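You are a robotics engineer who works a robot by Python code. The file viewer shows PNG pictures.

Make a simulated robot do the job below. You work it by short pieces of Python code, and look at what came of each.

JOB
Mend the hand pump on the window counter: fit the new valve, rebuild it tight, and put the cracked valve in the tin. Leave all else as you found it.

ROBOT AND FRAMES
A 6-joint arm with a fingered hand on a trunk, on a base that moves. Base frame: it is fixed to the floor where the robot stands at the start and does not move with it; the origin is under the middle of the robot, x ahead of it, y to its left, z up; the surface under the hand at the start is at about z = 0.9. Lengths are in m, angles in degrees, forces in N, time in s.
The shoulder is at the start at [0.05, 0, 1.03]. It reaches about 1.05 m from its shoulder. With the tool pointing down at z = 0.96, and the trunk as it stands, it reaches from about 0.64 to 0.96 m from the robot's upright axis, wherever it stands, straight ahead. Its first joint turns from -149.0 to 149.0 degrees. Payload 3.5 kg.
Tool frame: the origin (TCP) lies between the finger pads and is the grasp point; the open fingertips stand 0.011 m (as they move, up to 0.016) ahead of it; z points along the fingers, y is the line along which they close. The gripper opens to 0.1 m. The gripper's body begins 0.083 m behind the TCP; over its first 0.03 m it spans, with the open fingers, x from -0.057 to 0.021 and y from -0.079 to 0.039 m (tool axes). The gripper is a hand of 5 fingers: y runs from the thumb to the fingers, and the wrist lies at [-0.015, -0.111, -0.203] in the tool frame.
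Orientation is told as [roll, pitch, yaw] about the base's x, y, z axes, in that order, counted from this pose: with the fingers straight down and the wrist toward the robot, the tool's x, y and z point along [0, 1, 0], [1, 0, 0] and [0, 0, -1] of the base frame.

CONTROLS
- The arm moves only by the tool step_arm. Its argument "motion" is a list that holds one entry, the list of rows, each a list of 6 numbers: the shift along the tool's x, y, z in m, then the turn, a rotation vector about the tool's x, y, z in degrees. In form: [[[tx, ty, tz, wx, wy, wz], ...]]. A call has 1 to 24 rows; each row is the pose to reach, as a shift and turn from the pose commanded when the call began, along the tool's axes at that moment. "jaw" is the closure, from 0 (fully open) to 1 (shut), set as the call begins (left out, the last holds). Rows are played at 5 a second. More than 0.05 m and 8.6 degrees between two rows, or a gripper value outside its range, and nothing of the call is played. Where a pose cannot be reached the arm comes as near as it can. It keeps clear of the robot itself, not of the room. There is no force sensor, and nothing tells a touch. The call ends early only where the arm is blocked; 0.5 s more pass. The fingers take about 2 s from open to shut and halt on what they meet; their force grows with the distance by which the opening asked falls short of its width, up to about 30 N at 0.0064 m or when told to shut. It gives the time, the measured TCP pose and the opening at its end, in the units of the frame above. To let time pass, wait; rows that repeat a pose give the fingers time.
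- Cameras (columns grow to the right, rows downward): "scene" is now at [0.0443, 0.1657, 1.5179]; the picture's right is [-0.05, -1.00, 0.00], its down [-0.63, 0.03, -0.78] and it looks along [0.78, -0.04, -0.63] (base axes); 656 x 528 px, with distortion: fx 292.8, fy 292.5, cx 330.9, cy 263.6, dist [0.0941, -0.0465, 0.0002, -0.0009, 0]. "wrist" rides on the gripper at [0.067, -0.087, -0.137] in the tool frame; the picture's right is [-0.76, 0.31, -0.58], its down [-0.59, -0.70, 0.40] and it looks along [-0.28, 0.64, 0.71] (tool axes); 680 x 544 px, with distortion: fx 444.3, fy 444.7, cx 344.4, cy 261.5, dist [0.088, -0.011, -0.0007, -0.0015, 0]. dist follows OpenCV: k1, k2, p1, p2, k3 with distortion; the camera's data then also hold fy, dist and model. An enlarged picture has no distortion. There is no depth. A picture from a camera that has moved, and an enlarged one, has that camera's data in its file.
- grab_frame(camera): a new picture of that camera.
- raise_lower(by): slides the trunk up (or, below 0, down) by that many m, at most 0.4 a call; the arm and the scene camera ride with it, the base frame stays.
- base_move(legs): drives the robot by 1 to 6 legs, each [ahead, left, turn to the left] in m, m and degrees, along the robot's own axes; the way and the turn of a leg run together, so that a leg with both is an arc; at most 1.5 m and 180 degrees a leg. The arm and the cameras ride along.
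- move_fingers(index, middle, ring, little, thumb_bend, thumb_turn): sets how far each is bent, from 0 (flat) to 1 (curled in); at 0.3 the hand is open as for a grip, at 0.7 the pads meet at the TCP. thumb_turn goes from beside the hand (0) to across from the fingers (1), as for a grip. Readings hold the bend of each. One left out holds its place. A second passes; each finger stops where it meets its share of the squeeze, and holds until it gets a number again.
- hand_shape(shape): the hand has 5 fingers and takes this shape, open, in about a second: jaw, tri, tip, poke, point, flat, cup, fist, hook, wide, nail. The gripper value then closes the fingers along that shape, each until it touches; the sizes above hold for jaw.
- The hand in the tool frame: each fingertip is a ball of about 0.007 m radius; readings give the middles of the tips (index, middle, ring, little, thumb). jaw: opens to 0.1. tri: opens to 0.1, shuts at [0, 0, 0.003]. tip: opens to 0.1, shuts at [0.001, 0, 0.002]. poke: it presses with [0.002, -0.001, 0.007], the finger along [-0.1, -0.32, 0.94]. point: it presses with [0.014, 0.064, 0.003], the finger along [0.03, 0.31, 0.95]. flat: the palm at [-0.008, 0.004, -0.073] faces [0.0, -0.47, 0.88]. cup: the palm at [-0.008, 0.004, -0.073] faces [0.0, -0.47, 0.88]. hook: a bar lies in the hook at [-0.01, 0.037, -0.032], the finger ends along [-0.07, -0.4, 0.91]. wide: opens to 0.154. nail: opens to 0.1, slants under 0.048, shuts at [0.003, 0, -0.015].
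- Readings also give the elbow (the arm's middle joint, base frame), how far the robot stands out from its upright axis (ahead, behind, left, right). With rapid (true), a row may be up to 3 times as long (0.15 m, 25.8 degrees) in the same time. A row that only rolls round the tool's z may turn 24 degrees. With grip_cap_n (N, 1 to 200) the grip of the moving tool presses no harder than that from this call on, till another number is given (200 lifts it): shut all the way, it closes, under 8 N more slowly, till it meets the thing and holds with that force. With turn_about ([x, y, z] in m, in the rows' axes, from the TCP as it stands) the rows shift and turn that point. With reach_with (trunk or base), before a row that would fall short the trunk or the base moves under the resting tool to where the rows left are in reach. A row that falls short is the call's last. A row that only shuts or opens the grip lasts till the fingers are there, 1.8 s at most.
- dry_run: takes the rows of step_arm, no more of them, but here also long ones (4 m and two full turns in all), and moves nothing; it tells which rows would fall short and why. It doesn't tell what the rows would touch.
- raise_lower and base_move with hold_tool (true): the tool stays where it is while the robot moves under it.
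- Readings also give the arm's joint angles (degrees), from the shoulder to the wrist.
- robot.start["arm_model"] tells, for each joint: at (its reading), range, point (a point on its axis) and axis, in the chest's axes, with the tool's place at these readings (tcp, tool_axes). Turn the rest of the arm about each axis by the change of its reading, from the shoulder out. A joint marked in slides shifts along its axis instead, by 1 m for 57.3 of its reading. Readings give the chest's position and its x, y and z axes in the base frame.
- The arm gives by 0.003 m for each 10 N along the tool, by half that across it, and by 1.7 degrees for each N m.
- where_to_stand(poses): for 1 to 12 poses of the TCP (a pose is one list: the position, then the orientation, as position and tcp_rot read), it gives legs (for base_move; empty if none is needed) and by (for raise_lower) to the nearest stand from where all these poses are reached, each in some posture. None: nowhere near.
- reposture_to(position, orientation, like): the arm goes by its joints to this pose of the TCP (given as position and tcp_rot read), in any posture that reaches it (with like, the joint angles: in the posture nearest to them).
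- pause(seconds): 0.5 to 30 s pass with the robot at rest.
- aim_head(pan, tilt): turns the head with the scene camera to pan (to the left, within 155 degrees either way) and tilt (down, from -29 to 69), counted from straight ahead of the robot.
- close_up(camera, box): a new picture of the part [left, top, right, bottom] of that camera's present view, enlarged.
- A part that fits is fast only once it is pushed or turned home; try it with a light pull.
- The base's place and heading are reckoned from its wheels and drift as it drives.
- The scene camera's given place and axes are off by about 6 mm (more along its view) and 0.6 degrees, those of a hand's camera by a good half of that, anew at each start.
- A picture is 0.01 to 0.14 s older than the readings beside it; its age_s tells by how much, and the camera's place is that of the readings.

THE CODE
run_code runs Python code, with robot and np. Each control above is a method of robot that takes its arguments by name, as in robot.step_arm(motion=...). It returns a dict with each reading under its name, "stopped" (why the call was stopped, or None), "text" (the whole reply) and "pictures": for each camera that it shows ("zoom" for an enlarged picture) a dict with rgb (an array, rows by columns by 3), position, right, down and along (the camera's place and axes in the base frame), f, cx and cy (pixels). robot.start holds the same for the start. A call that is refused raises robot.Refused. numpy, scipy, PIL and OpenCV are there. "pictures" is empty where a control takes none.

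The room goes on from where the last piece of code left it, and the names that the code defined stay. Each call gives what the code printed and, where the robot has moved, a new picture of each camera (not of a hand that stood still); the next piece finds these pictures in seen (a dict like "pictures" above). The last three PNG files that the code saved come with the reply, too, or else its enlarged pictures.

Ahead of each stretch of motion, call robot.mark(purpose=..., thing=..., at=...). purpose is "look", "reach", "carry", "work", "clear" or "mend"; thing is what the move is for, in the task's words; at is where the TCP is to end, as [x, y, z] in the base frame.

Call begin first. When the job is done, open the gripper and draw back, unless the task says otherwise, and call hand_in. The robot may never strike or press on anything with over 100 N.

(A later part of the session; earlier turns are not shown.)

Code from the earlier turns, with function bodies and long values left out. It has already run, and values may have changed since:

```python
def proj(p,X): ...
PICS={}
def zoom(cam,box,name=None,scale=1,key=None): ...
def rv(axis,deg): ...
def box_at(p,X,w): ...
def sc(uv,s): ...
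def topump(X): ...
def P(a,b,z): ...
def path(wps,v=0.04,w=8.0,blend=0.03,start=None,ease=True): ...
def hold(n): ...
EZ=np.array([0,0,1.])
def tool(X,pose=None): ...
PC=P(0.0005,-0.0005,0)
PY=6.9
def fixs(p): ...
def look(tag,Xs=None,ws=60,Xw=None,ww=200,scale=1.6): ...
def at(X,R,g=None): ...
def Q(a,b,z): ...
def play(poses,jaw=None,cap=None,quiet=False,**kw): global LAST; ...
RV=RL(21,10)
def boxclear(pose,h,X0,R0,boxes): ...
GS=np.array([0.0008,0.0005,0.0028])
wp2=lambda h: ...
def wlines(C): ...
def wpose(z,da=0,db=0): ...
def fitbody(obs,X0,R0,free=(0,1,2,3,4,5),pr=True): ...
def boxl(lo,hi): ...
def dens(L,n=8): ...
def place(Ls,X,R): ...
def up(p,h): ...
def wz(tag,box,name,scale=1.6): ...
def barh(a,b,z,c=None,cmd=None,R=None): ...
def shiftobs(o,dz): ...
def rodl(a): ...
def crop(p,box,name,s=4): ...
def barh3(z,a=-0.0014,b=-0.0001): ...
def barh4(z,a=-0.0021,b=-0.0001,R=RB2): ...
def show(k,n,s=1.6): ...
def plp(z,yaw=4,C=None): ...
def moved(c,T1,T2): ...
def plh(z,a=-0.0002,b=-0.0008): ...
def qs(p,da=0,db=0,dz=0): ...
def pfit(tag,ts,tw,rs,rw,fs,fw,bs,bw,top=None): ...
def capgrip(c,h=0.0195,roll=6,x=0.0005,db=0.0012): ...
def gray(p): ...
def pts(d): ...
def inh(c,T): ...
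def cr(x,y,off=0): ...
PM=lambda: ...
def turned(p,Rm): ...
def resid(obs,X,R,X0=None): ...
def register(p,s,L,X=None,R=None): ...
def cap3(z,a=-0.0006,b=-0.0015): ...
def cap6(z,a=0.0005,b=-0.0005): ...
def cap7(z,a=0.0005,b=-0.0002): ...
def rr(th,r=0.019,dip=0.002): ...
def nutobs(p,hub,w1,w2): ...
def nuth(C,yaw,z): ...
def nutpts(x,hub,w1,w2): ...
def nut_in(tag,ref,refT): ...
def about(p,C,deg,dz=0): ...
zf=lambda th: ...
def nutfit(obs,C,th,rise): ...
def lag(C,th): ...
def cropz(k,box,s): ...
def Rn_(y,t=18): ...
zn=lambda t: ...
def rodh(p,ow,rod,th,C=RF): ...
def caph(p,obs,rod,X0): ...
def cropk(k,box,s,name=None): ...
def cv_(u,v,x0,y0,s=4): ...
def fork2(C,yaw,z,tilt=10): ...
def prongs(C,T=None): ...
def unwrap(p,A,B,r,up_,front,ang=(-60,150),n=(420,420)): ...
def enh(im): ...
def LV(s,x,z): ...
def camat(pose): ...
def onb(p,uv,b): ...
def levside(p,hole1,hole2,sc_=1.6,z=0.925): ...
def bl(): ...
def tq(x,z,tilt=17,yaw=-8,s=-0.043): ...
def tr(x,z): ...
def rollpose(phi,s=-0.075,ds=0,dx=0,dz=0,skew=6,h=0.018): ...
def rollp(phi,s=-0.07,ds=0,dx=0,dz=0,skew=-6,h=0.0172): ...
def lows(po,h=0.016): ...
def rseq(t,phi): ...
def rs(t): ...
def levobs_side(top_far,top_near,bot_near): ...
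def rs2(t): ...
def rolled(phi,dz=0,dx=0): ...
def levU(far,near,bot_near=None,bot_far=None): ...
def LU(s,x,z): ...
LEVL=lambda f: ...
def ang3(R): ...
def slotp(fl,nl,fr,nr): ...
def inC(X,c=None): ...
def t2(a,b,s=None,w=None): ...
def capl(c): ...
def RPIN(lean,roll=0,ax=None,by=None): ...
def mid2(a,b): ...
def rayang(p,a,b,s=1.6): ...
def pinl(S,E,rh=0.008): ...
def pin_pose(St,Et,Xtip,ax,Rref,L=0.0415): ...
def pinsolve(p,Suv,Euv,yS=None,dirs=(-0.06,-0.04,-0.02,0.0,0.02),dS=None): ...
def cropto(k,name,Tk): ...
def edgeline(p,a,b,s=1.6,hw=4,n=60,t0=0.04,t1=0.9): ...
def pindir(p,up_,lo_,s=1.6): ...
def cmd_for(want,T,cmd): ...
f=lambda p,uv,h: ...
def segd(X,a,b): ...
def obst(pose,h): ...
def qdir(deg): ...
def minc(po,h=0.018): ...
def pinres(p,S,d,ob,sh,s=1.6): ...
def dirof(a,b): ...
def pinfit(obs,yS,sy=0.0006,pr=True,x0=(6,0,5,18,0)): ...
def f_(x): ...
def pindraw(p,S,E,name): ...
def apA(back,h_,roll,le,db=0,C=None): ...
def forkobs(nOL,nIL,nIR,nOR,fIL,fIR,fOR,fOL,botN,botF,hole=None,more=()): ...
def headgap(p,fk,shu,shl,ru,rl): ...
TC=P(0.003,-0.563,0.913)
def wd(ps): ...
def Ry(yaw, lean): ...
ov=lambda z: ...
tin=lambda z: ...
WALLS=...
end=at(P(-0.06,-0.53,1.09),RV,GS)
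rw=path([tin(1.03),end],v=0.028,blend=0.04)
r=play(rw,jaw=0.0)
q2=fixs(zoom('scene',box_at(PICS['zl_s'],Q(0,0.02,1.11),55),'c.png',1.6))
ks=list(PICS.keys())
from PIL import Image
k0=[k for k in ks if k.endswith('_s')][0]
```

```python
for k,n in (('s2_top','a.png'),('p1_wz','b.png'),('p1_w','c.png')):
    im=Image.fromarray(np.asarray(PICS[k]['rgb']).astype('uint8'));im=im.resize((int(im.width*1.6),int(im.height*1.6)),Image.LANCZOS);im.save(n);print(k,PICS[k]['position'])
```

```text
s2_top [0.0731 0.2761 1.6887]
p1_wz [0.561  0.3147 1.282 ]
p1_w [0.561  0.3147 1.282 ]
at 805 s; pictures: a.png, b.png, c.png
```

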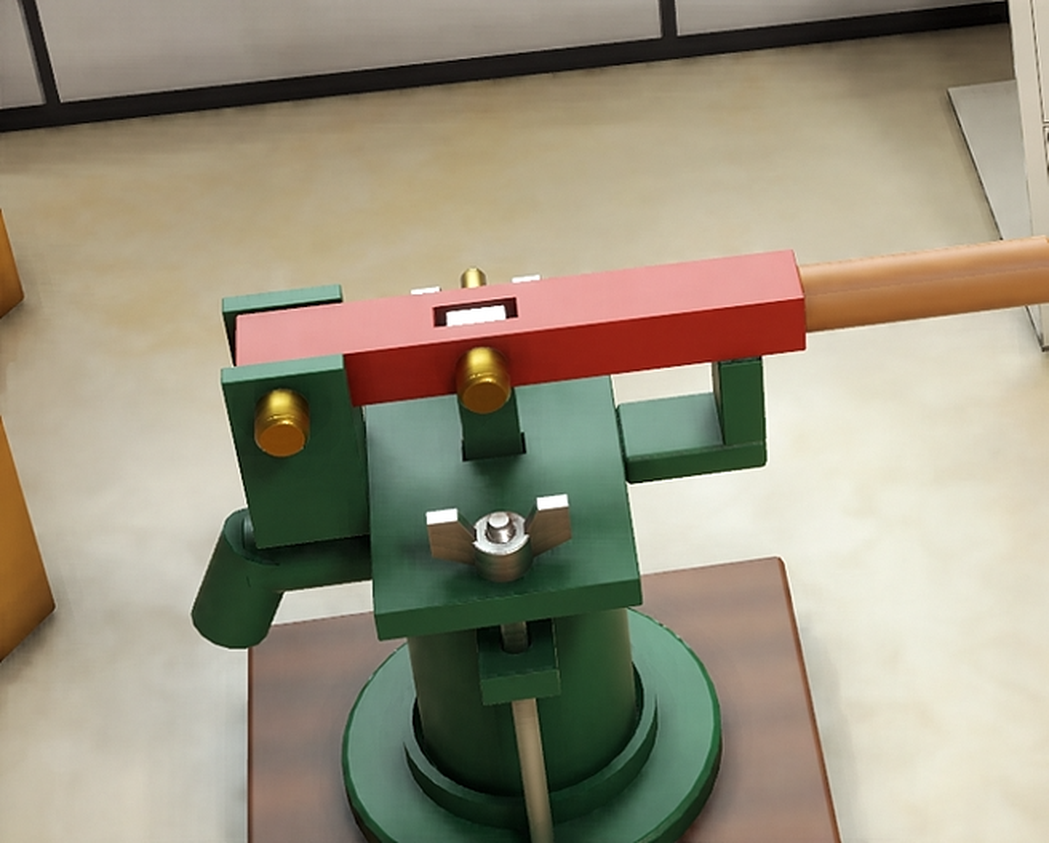

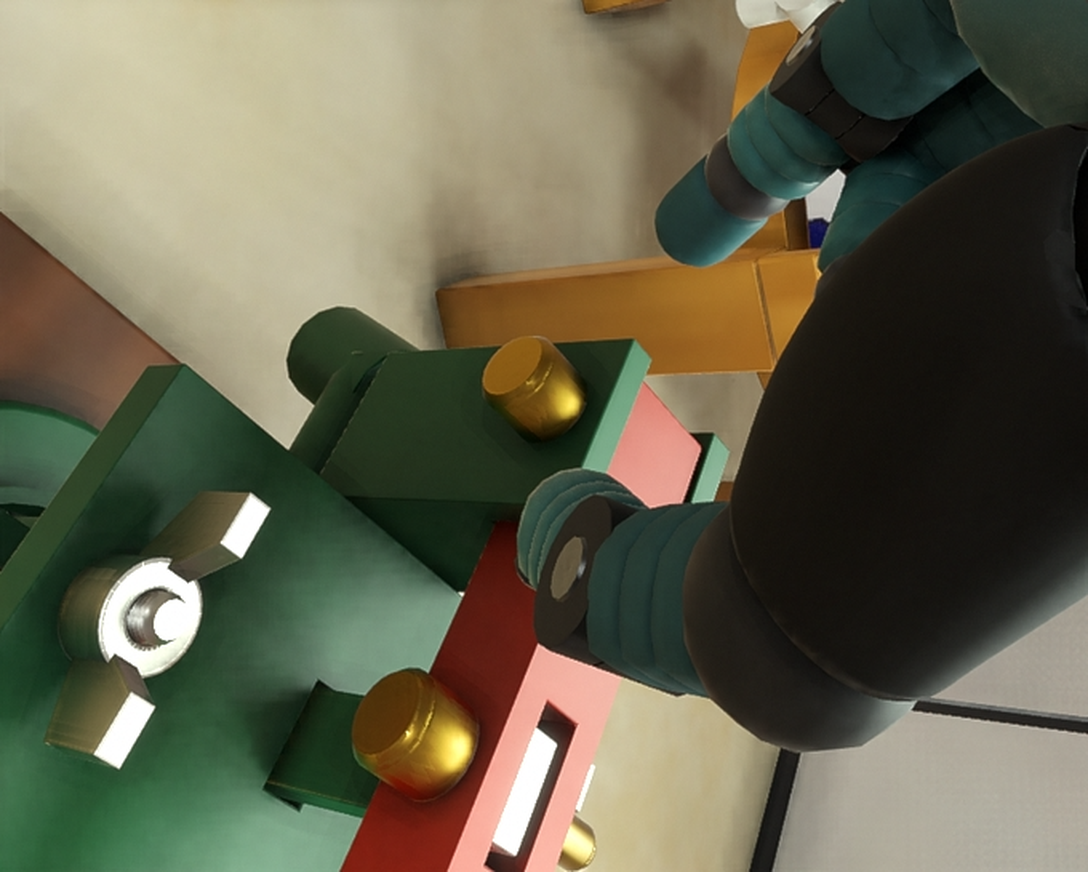

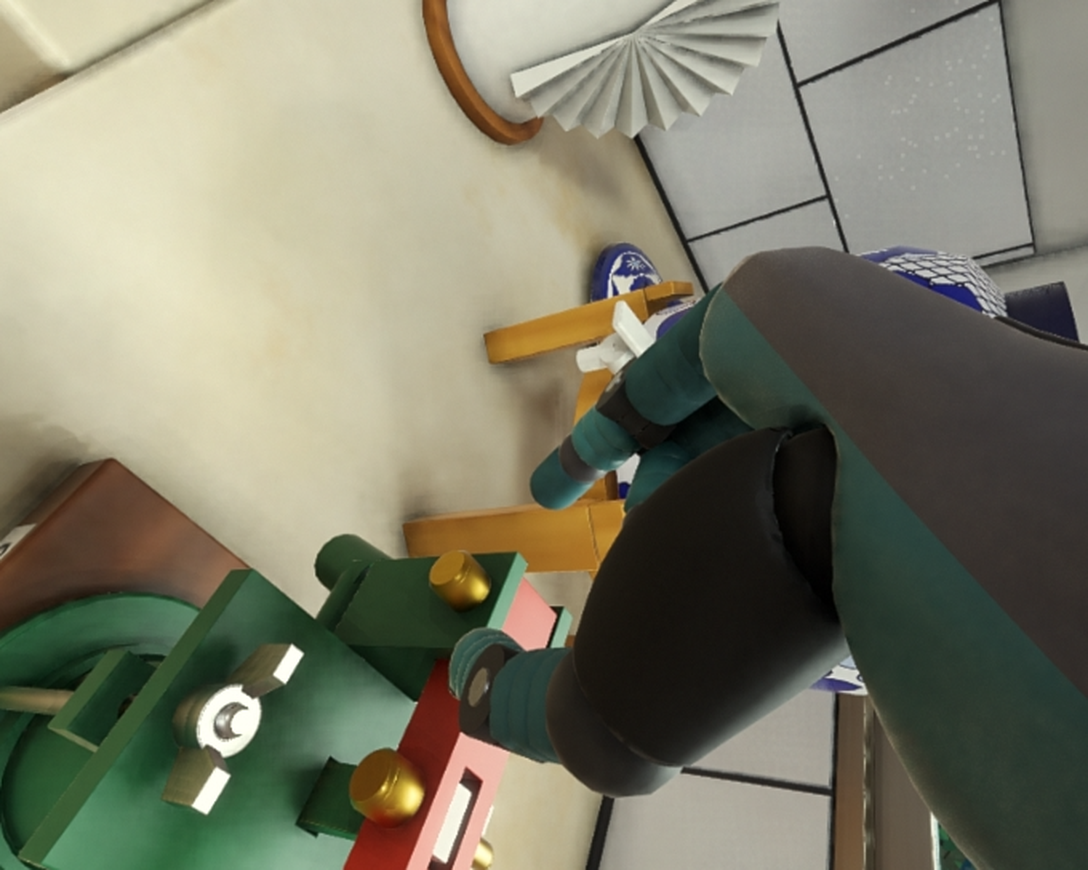

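```python
p0_=PICS['s2_top'];qn=fixs(zoom('scene',box_at(PICS['zl_s'],Q(-0.053,0.0,1.09),45),'c.png',1.6))
def crop(p,c,half_m,out=520):
    k=p['f']/0.88;h=half_m*k
    return Image.fromarray(np.asarray(p['rgb']).astype('uint8')).transform((out,out),Image.EXTENT,(c[0]-h,c[1]-h,c[0]+h,c[1]+h),Image.BICUBIC)
A=crop(p0_,sc((499,521),1.6),0.025)
uv=proj(qn,Q(-0.053,0.0,1.095))[0]
B=crop(q2,sc((714,682),1.6),0.025)
im=Image.new('RGB',(1040,520));im.paste(A,(0,0));im.paste(B,(520,0));im.save('a.png');print(p0_['f'],q2['f'])
```

```text
1739.8 3512.3
at 805 s; pictures: c.png, a.png
```

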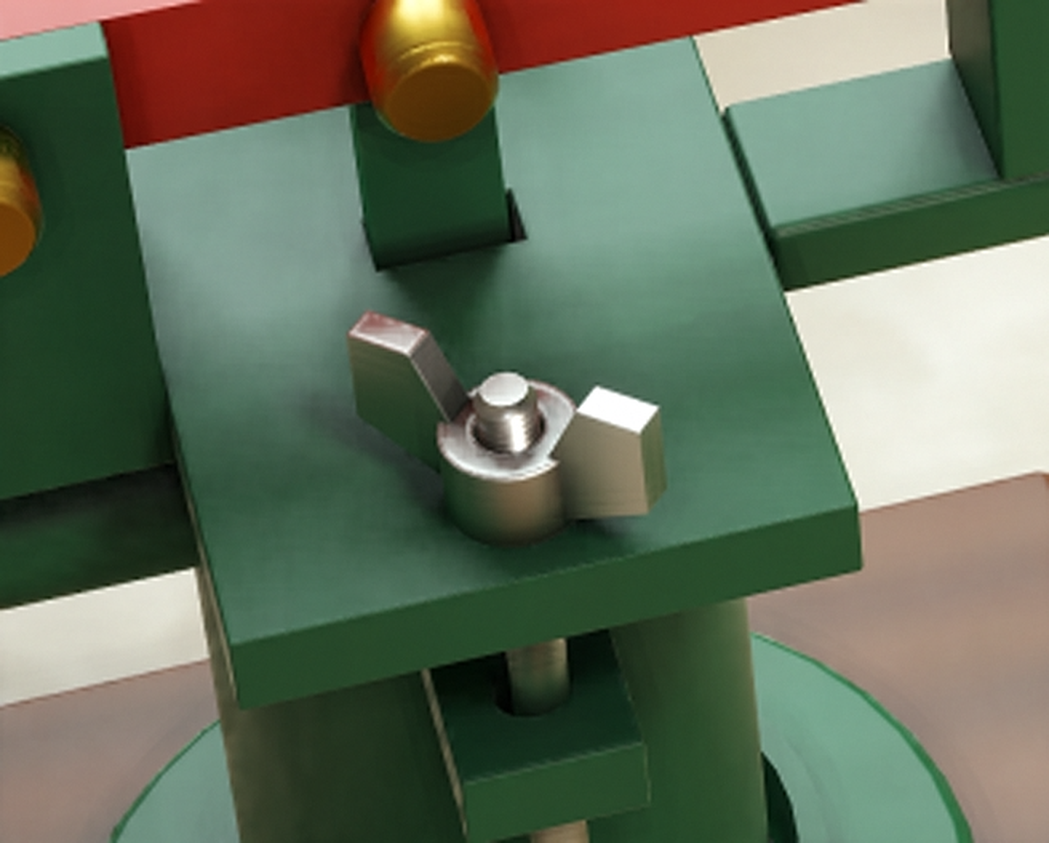

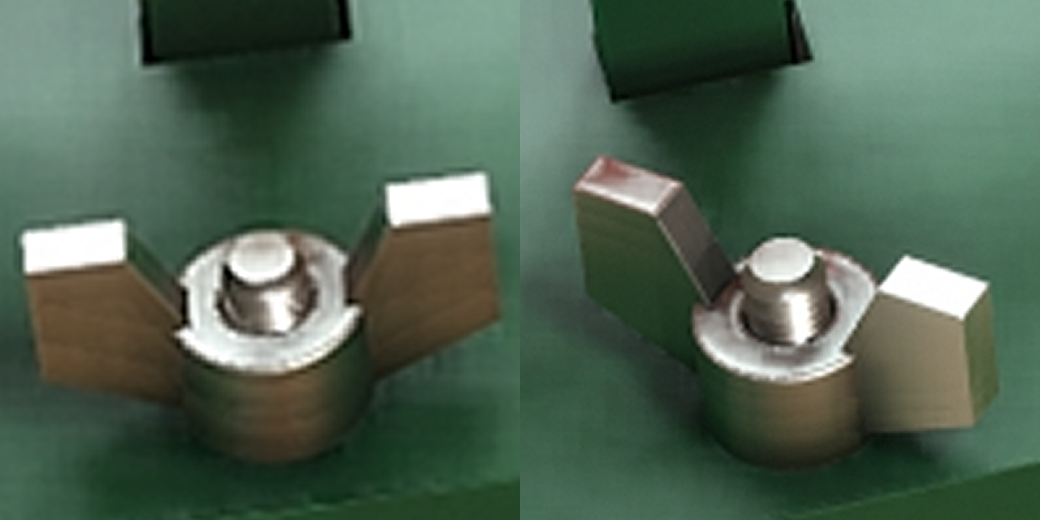

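Request:
hand_in()

```text
Handed in.
```

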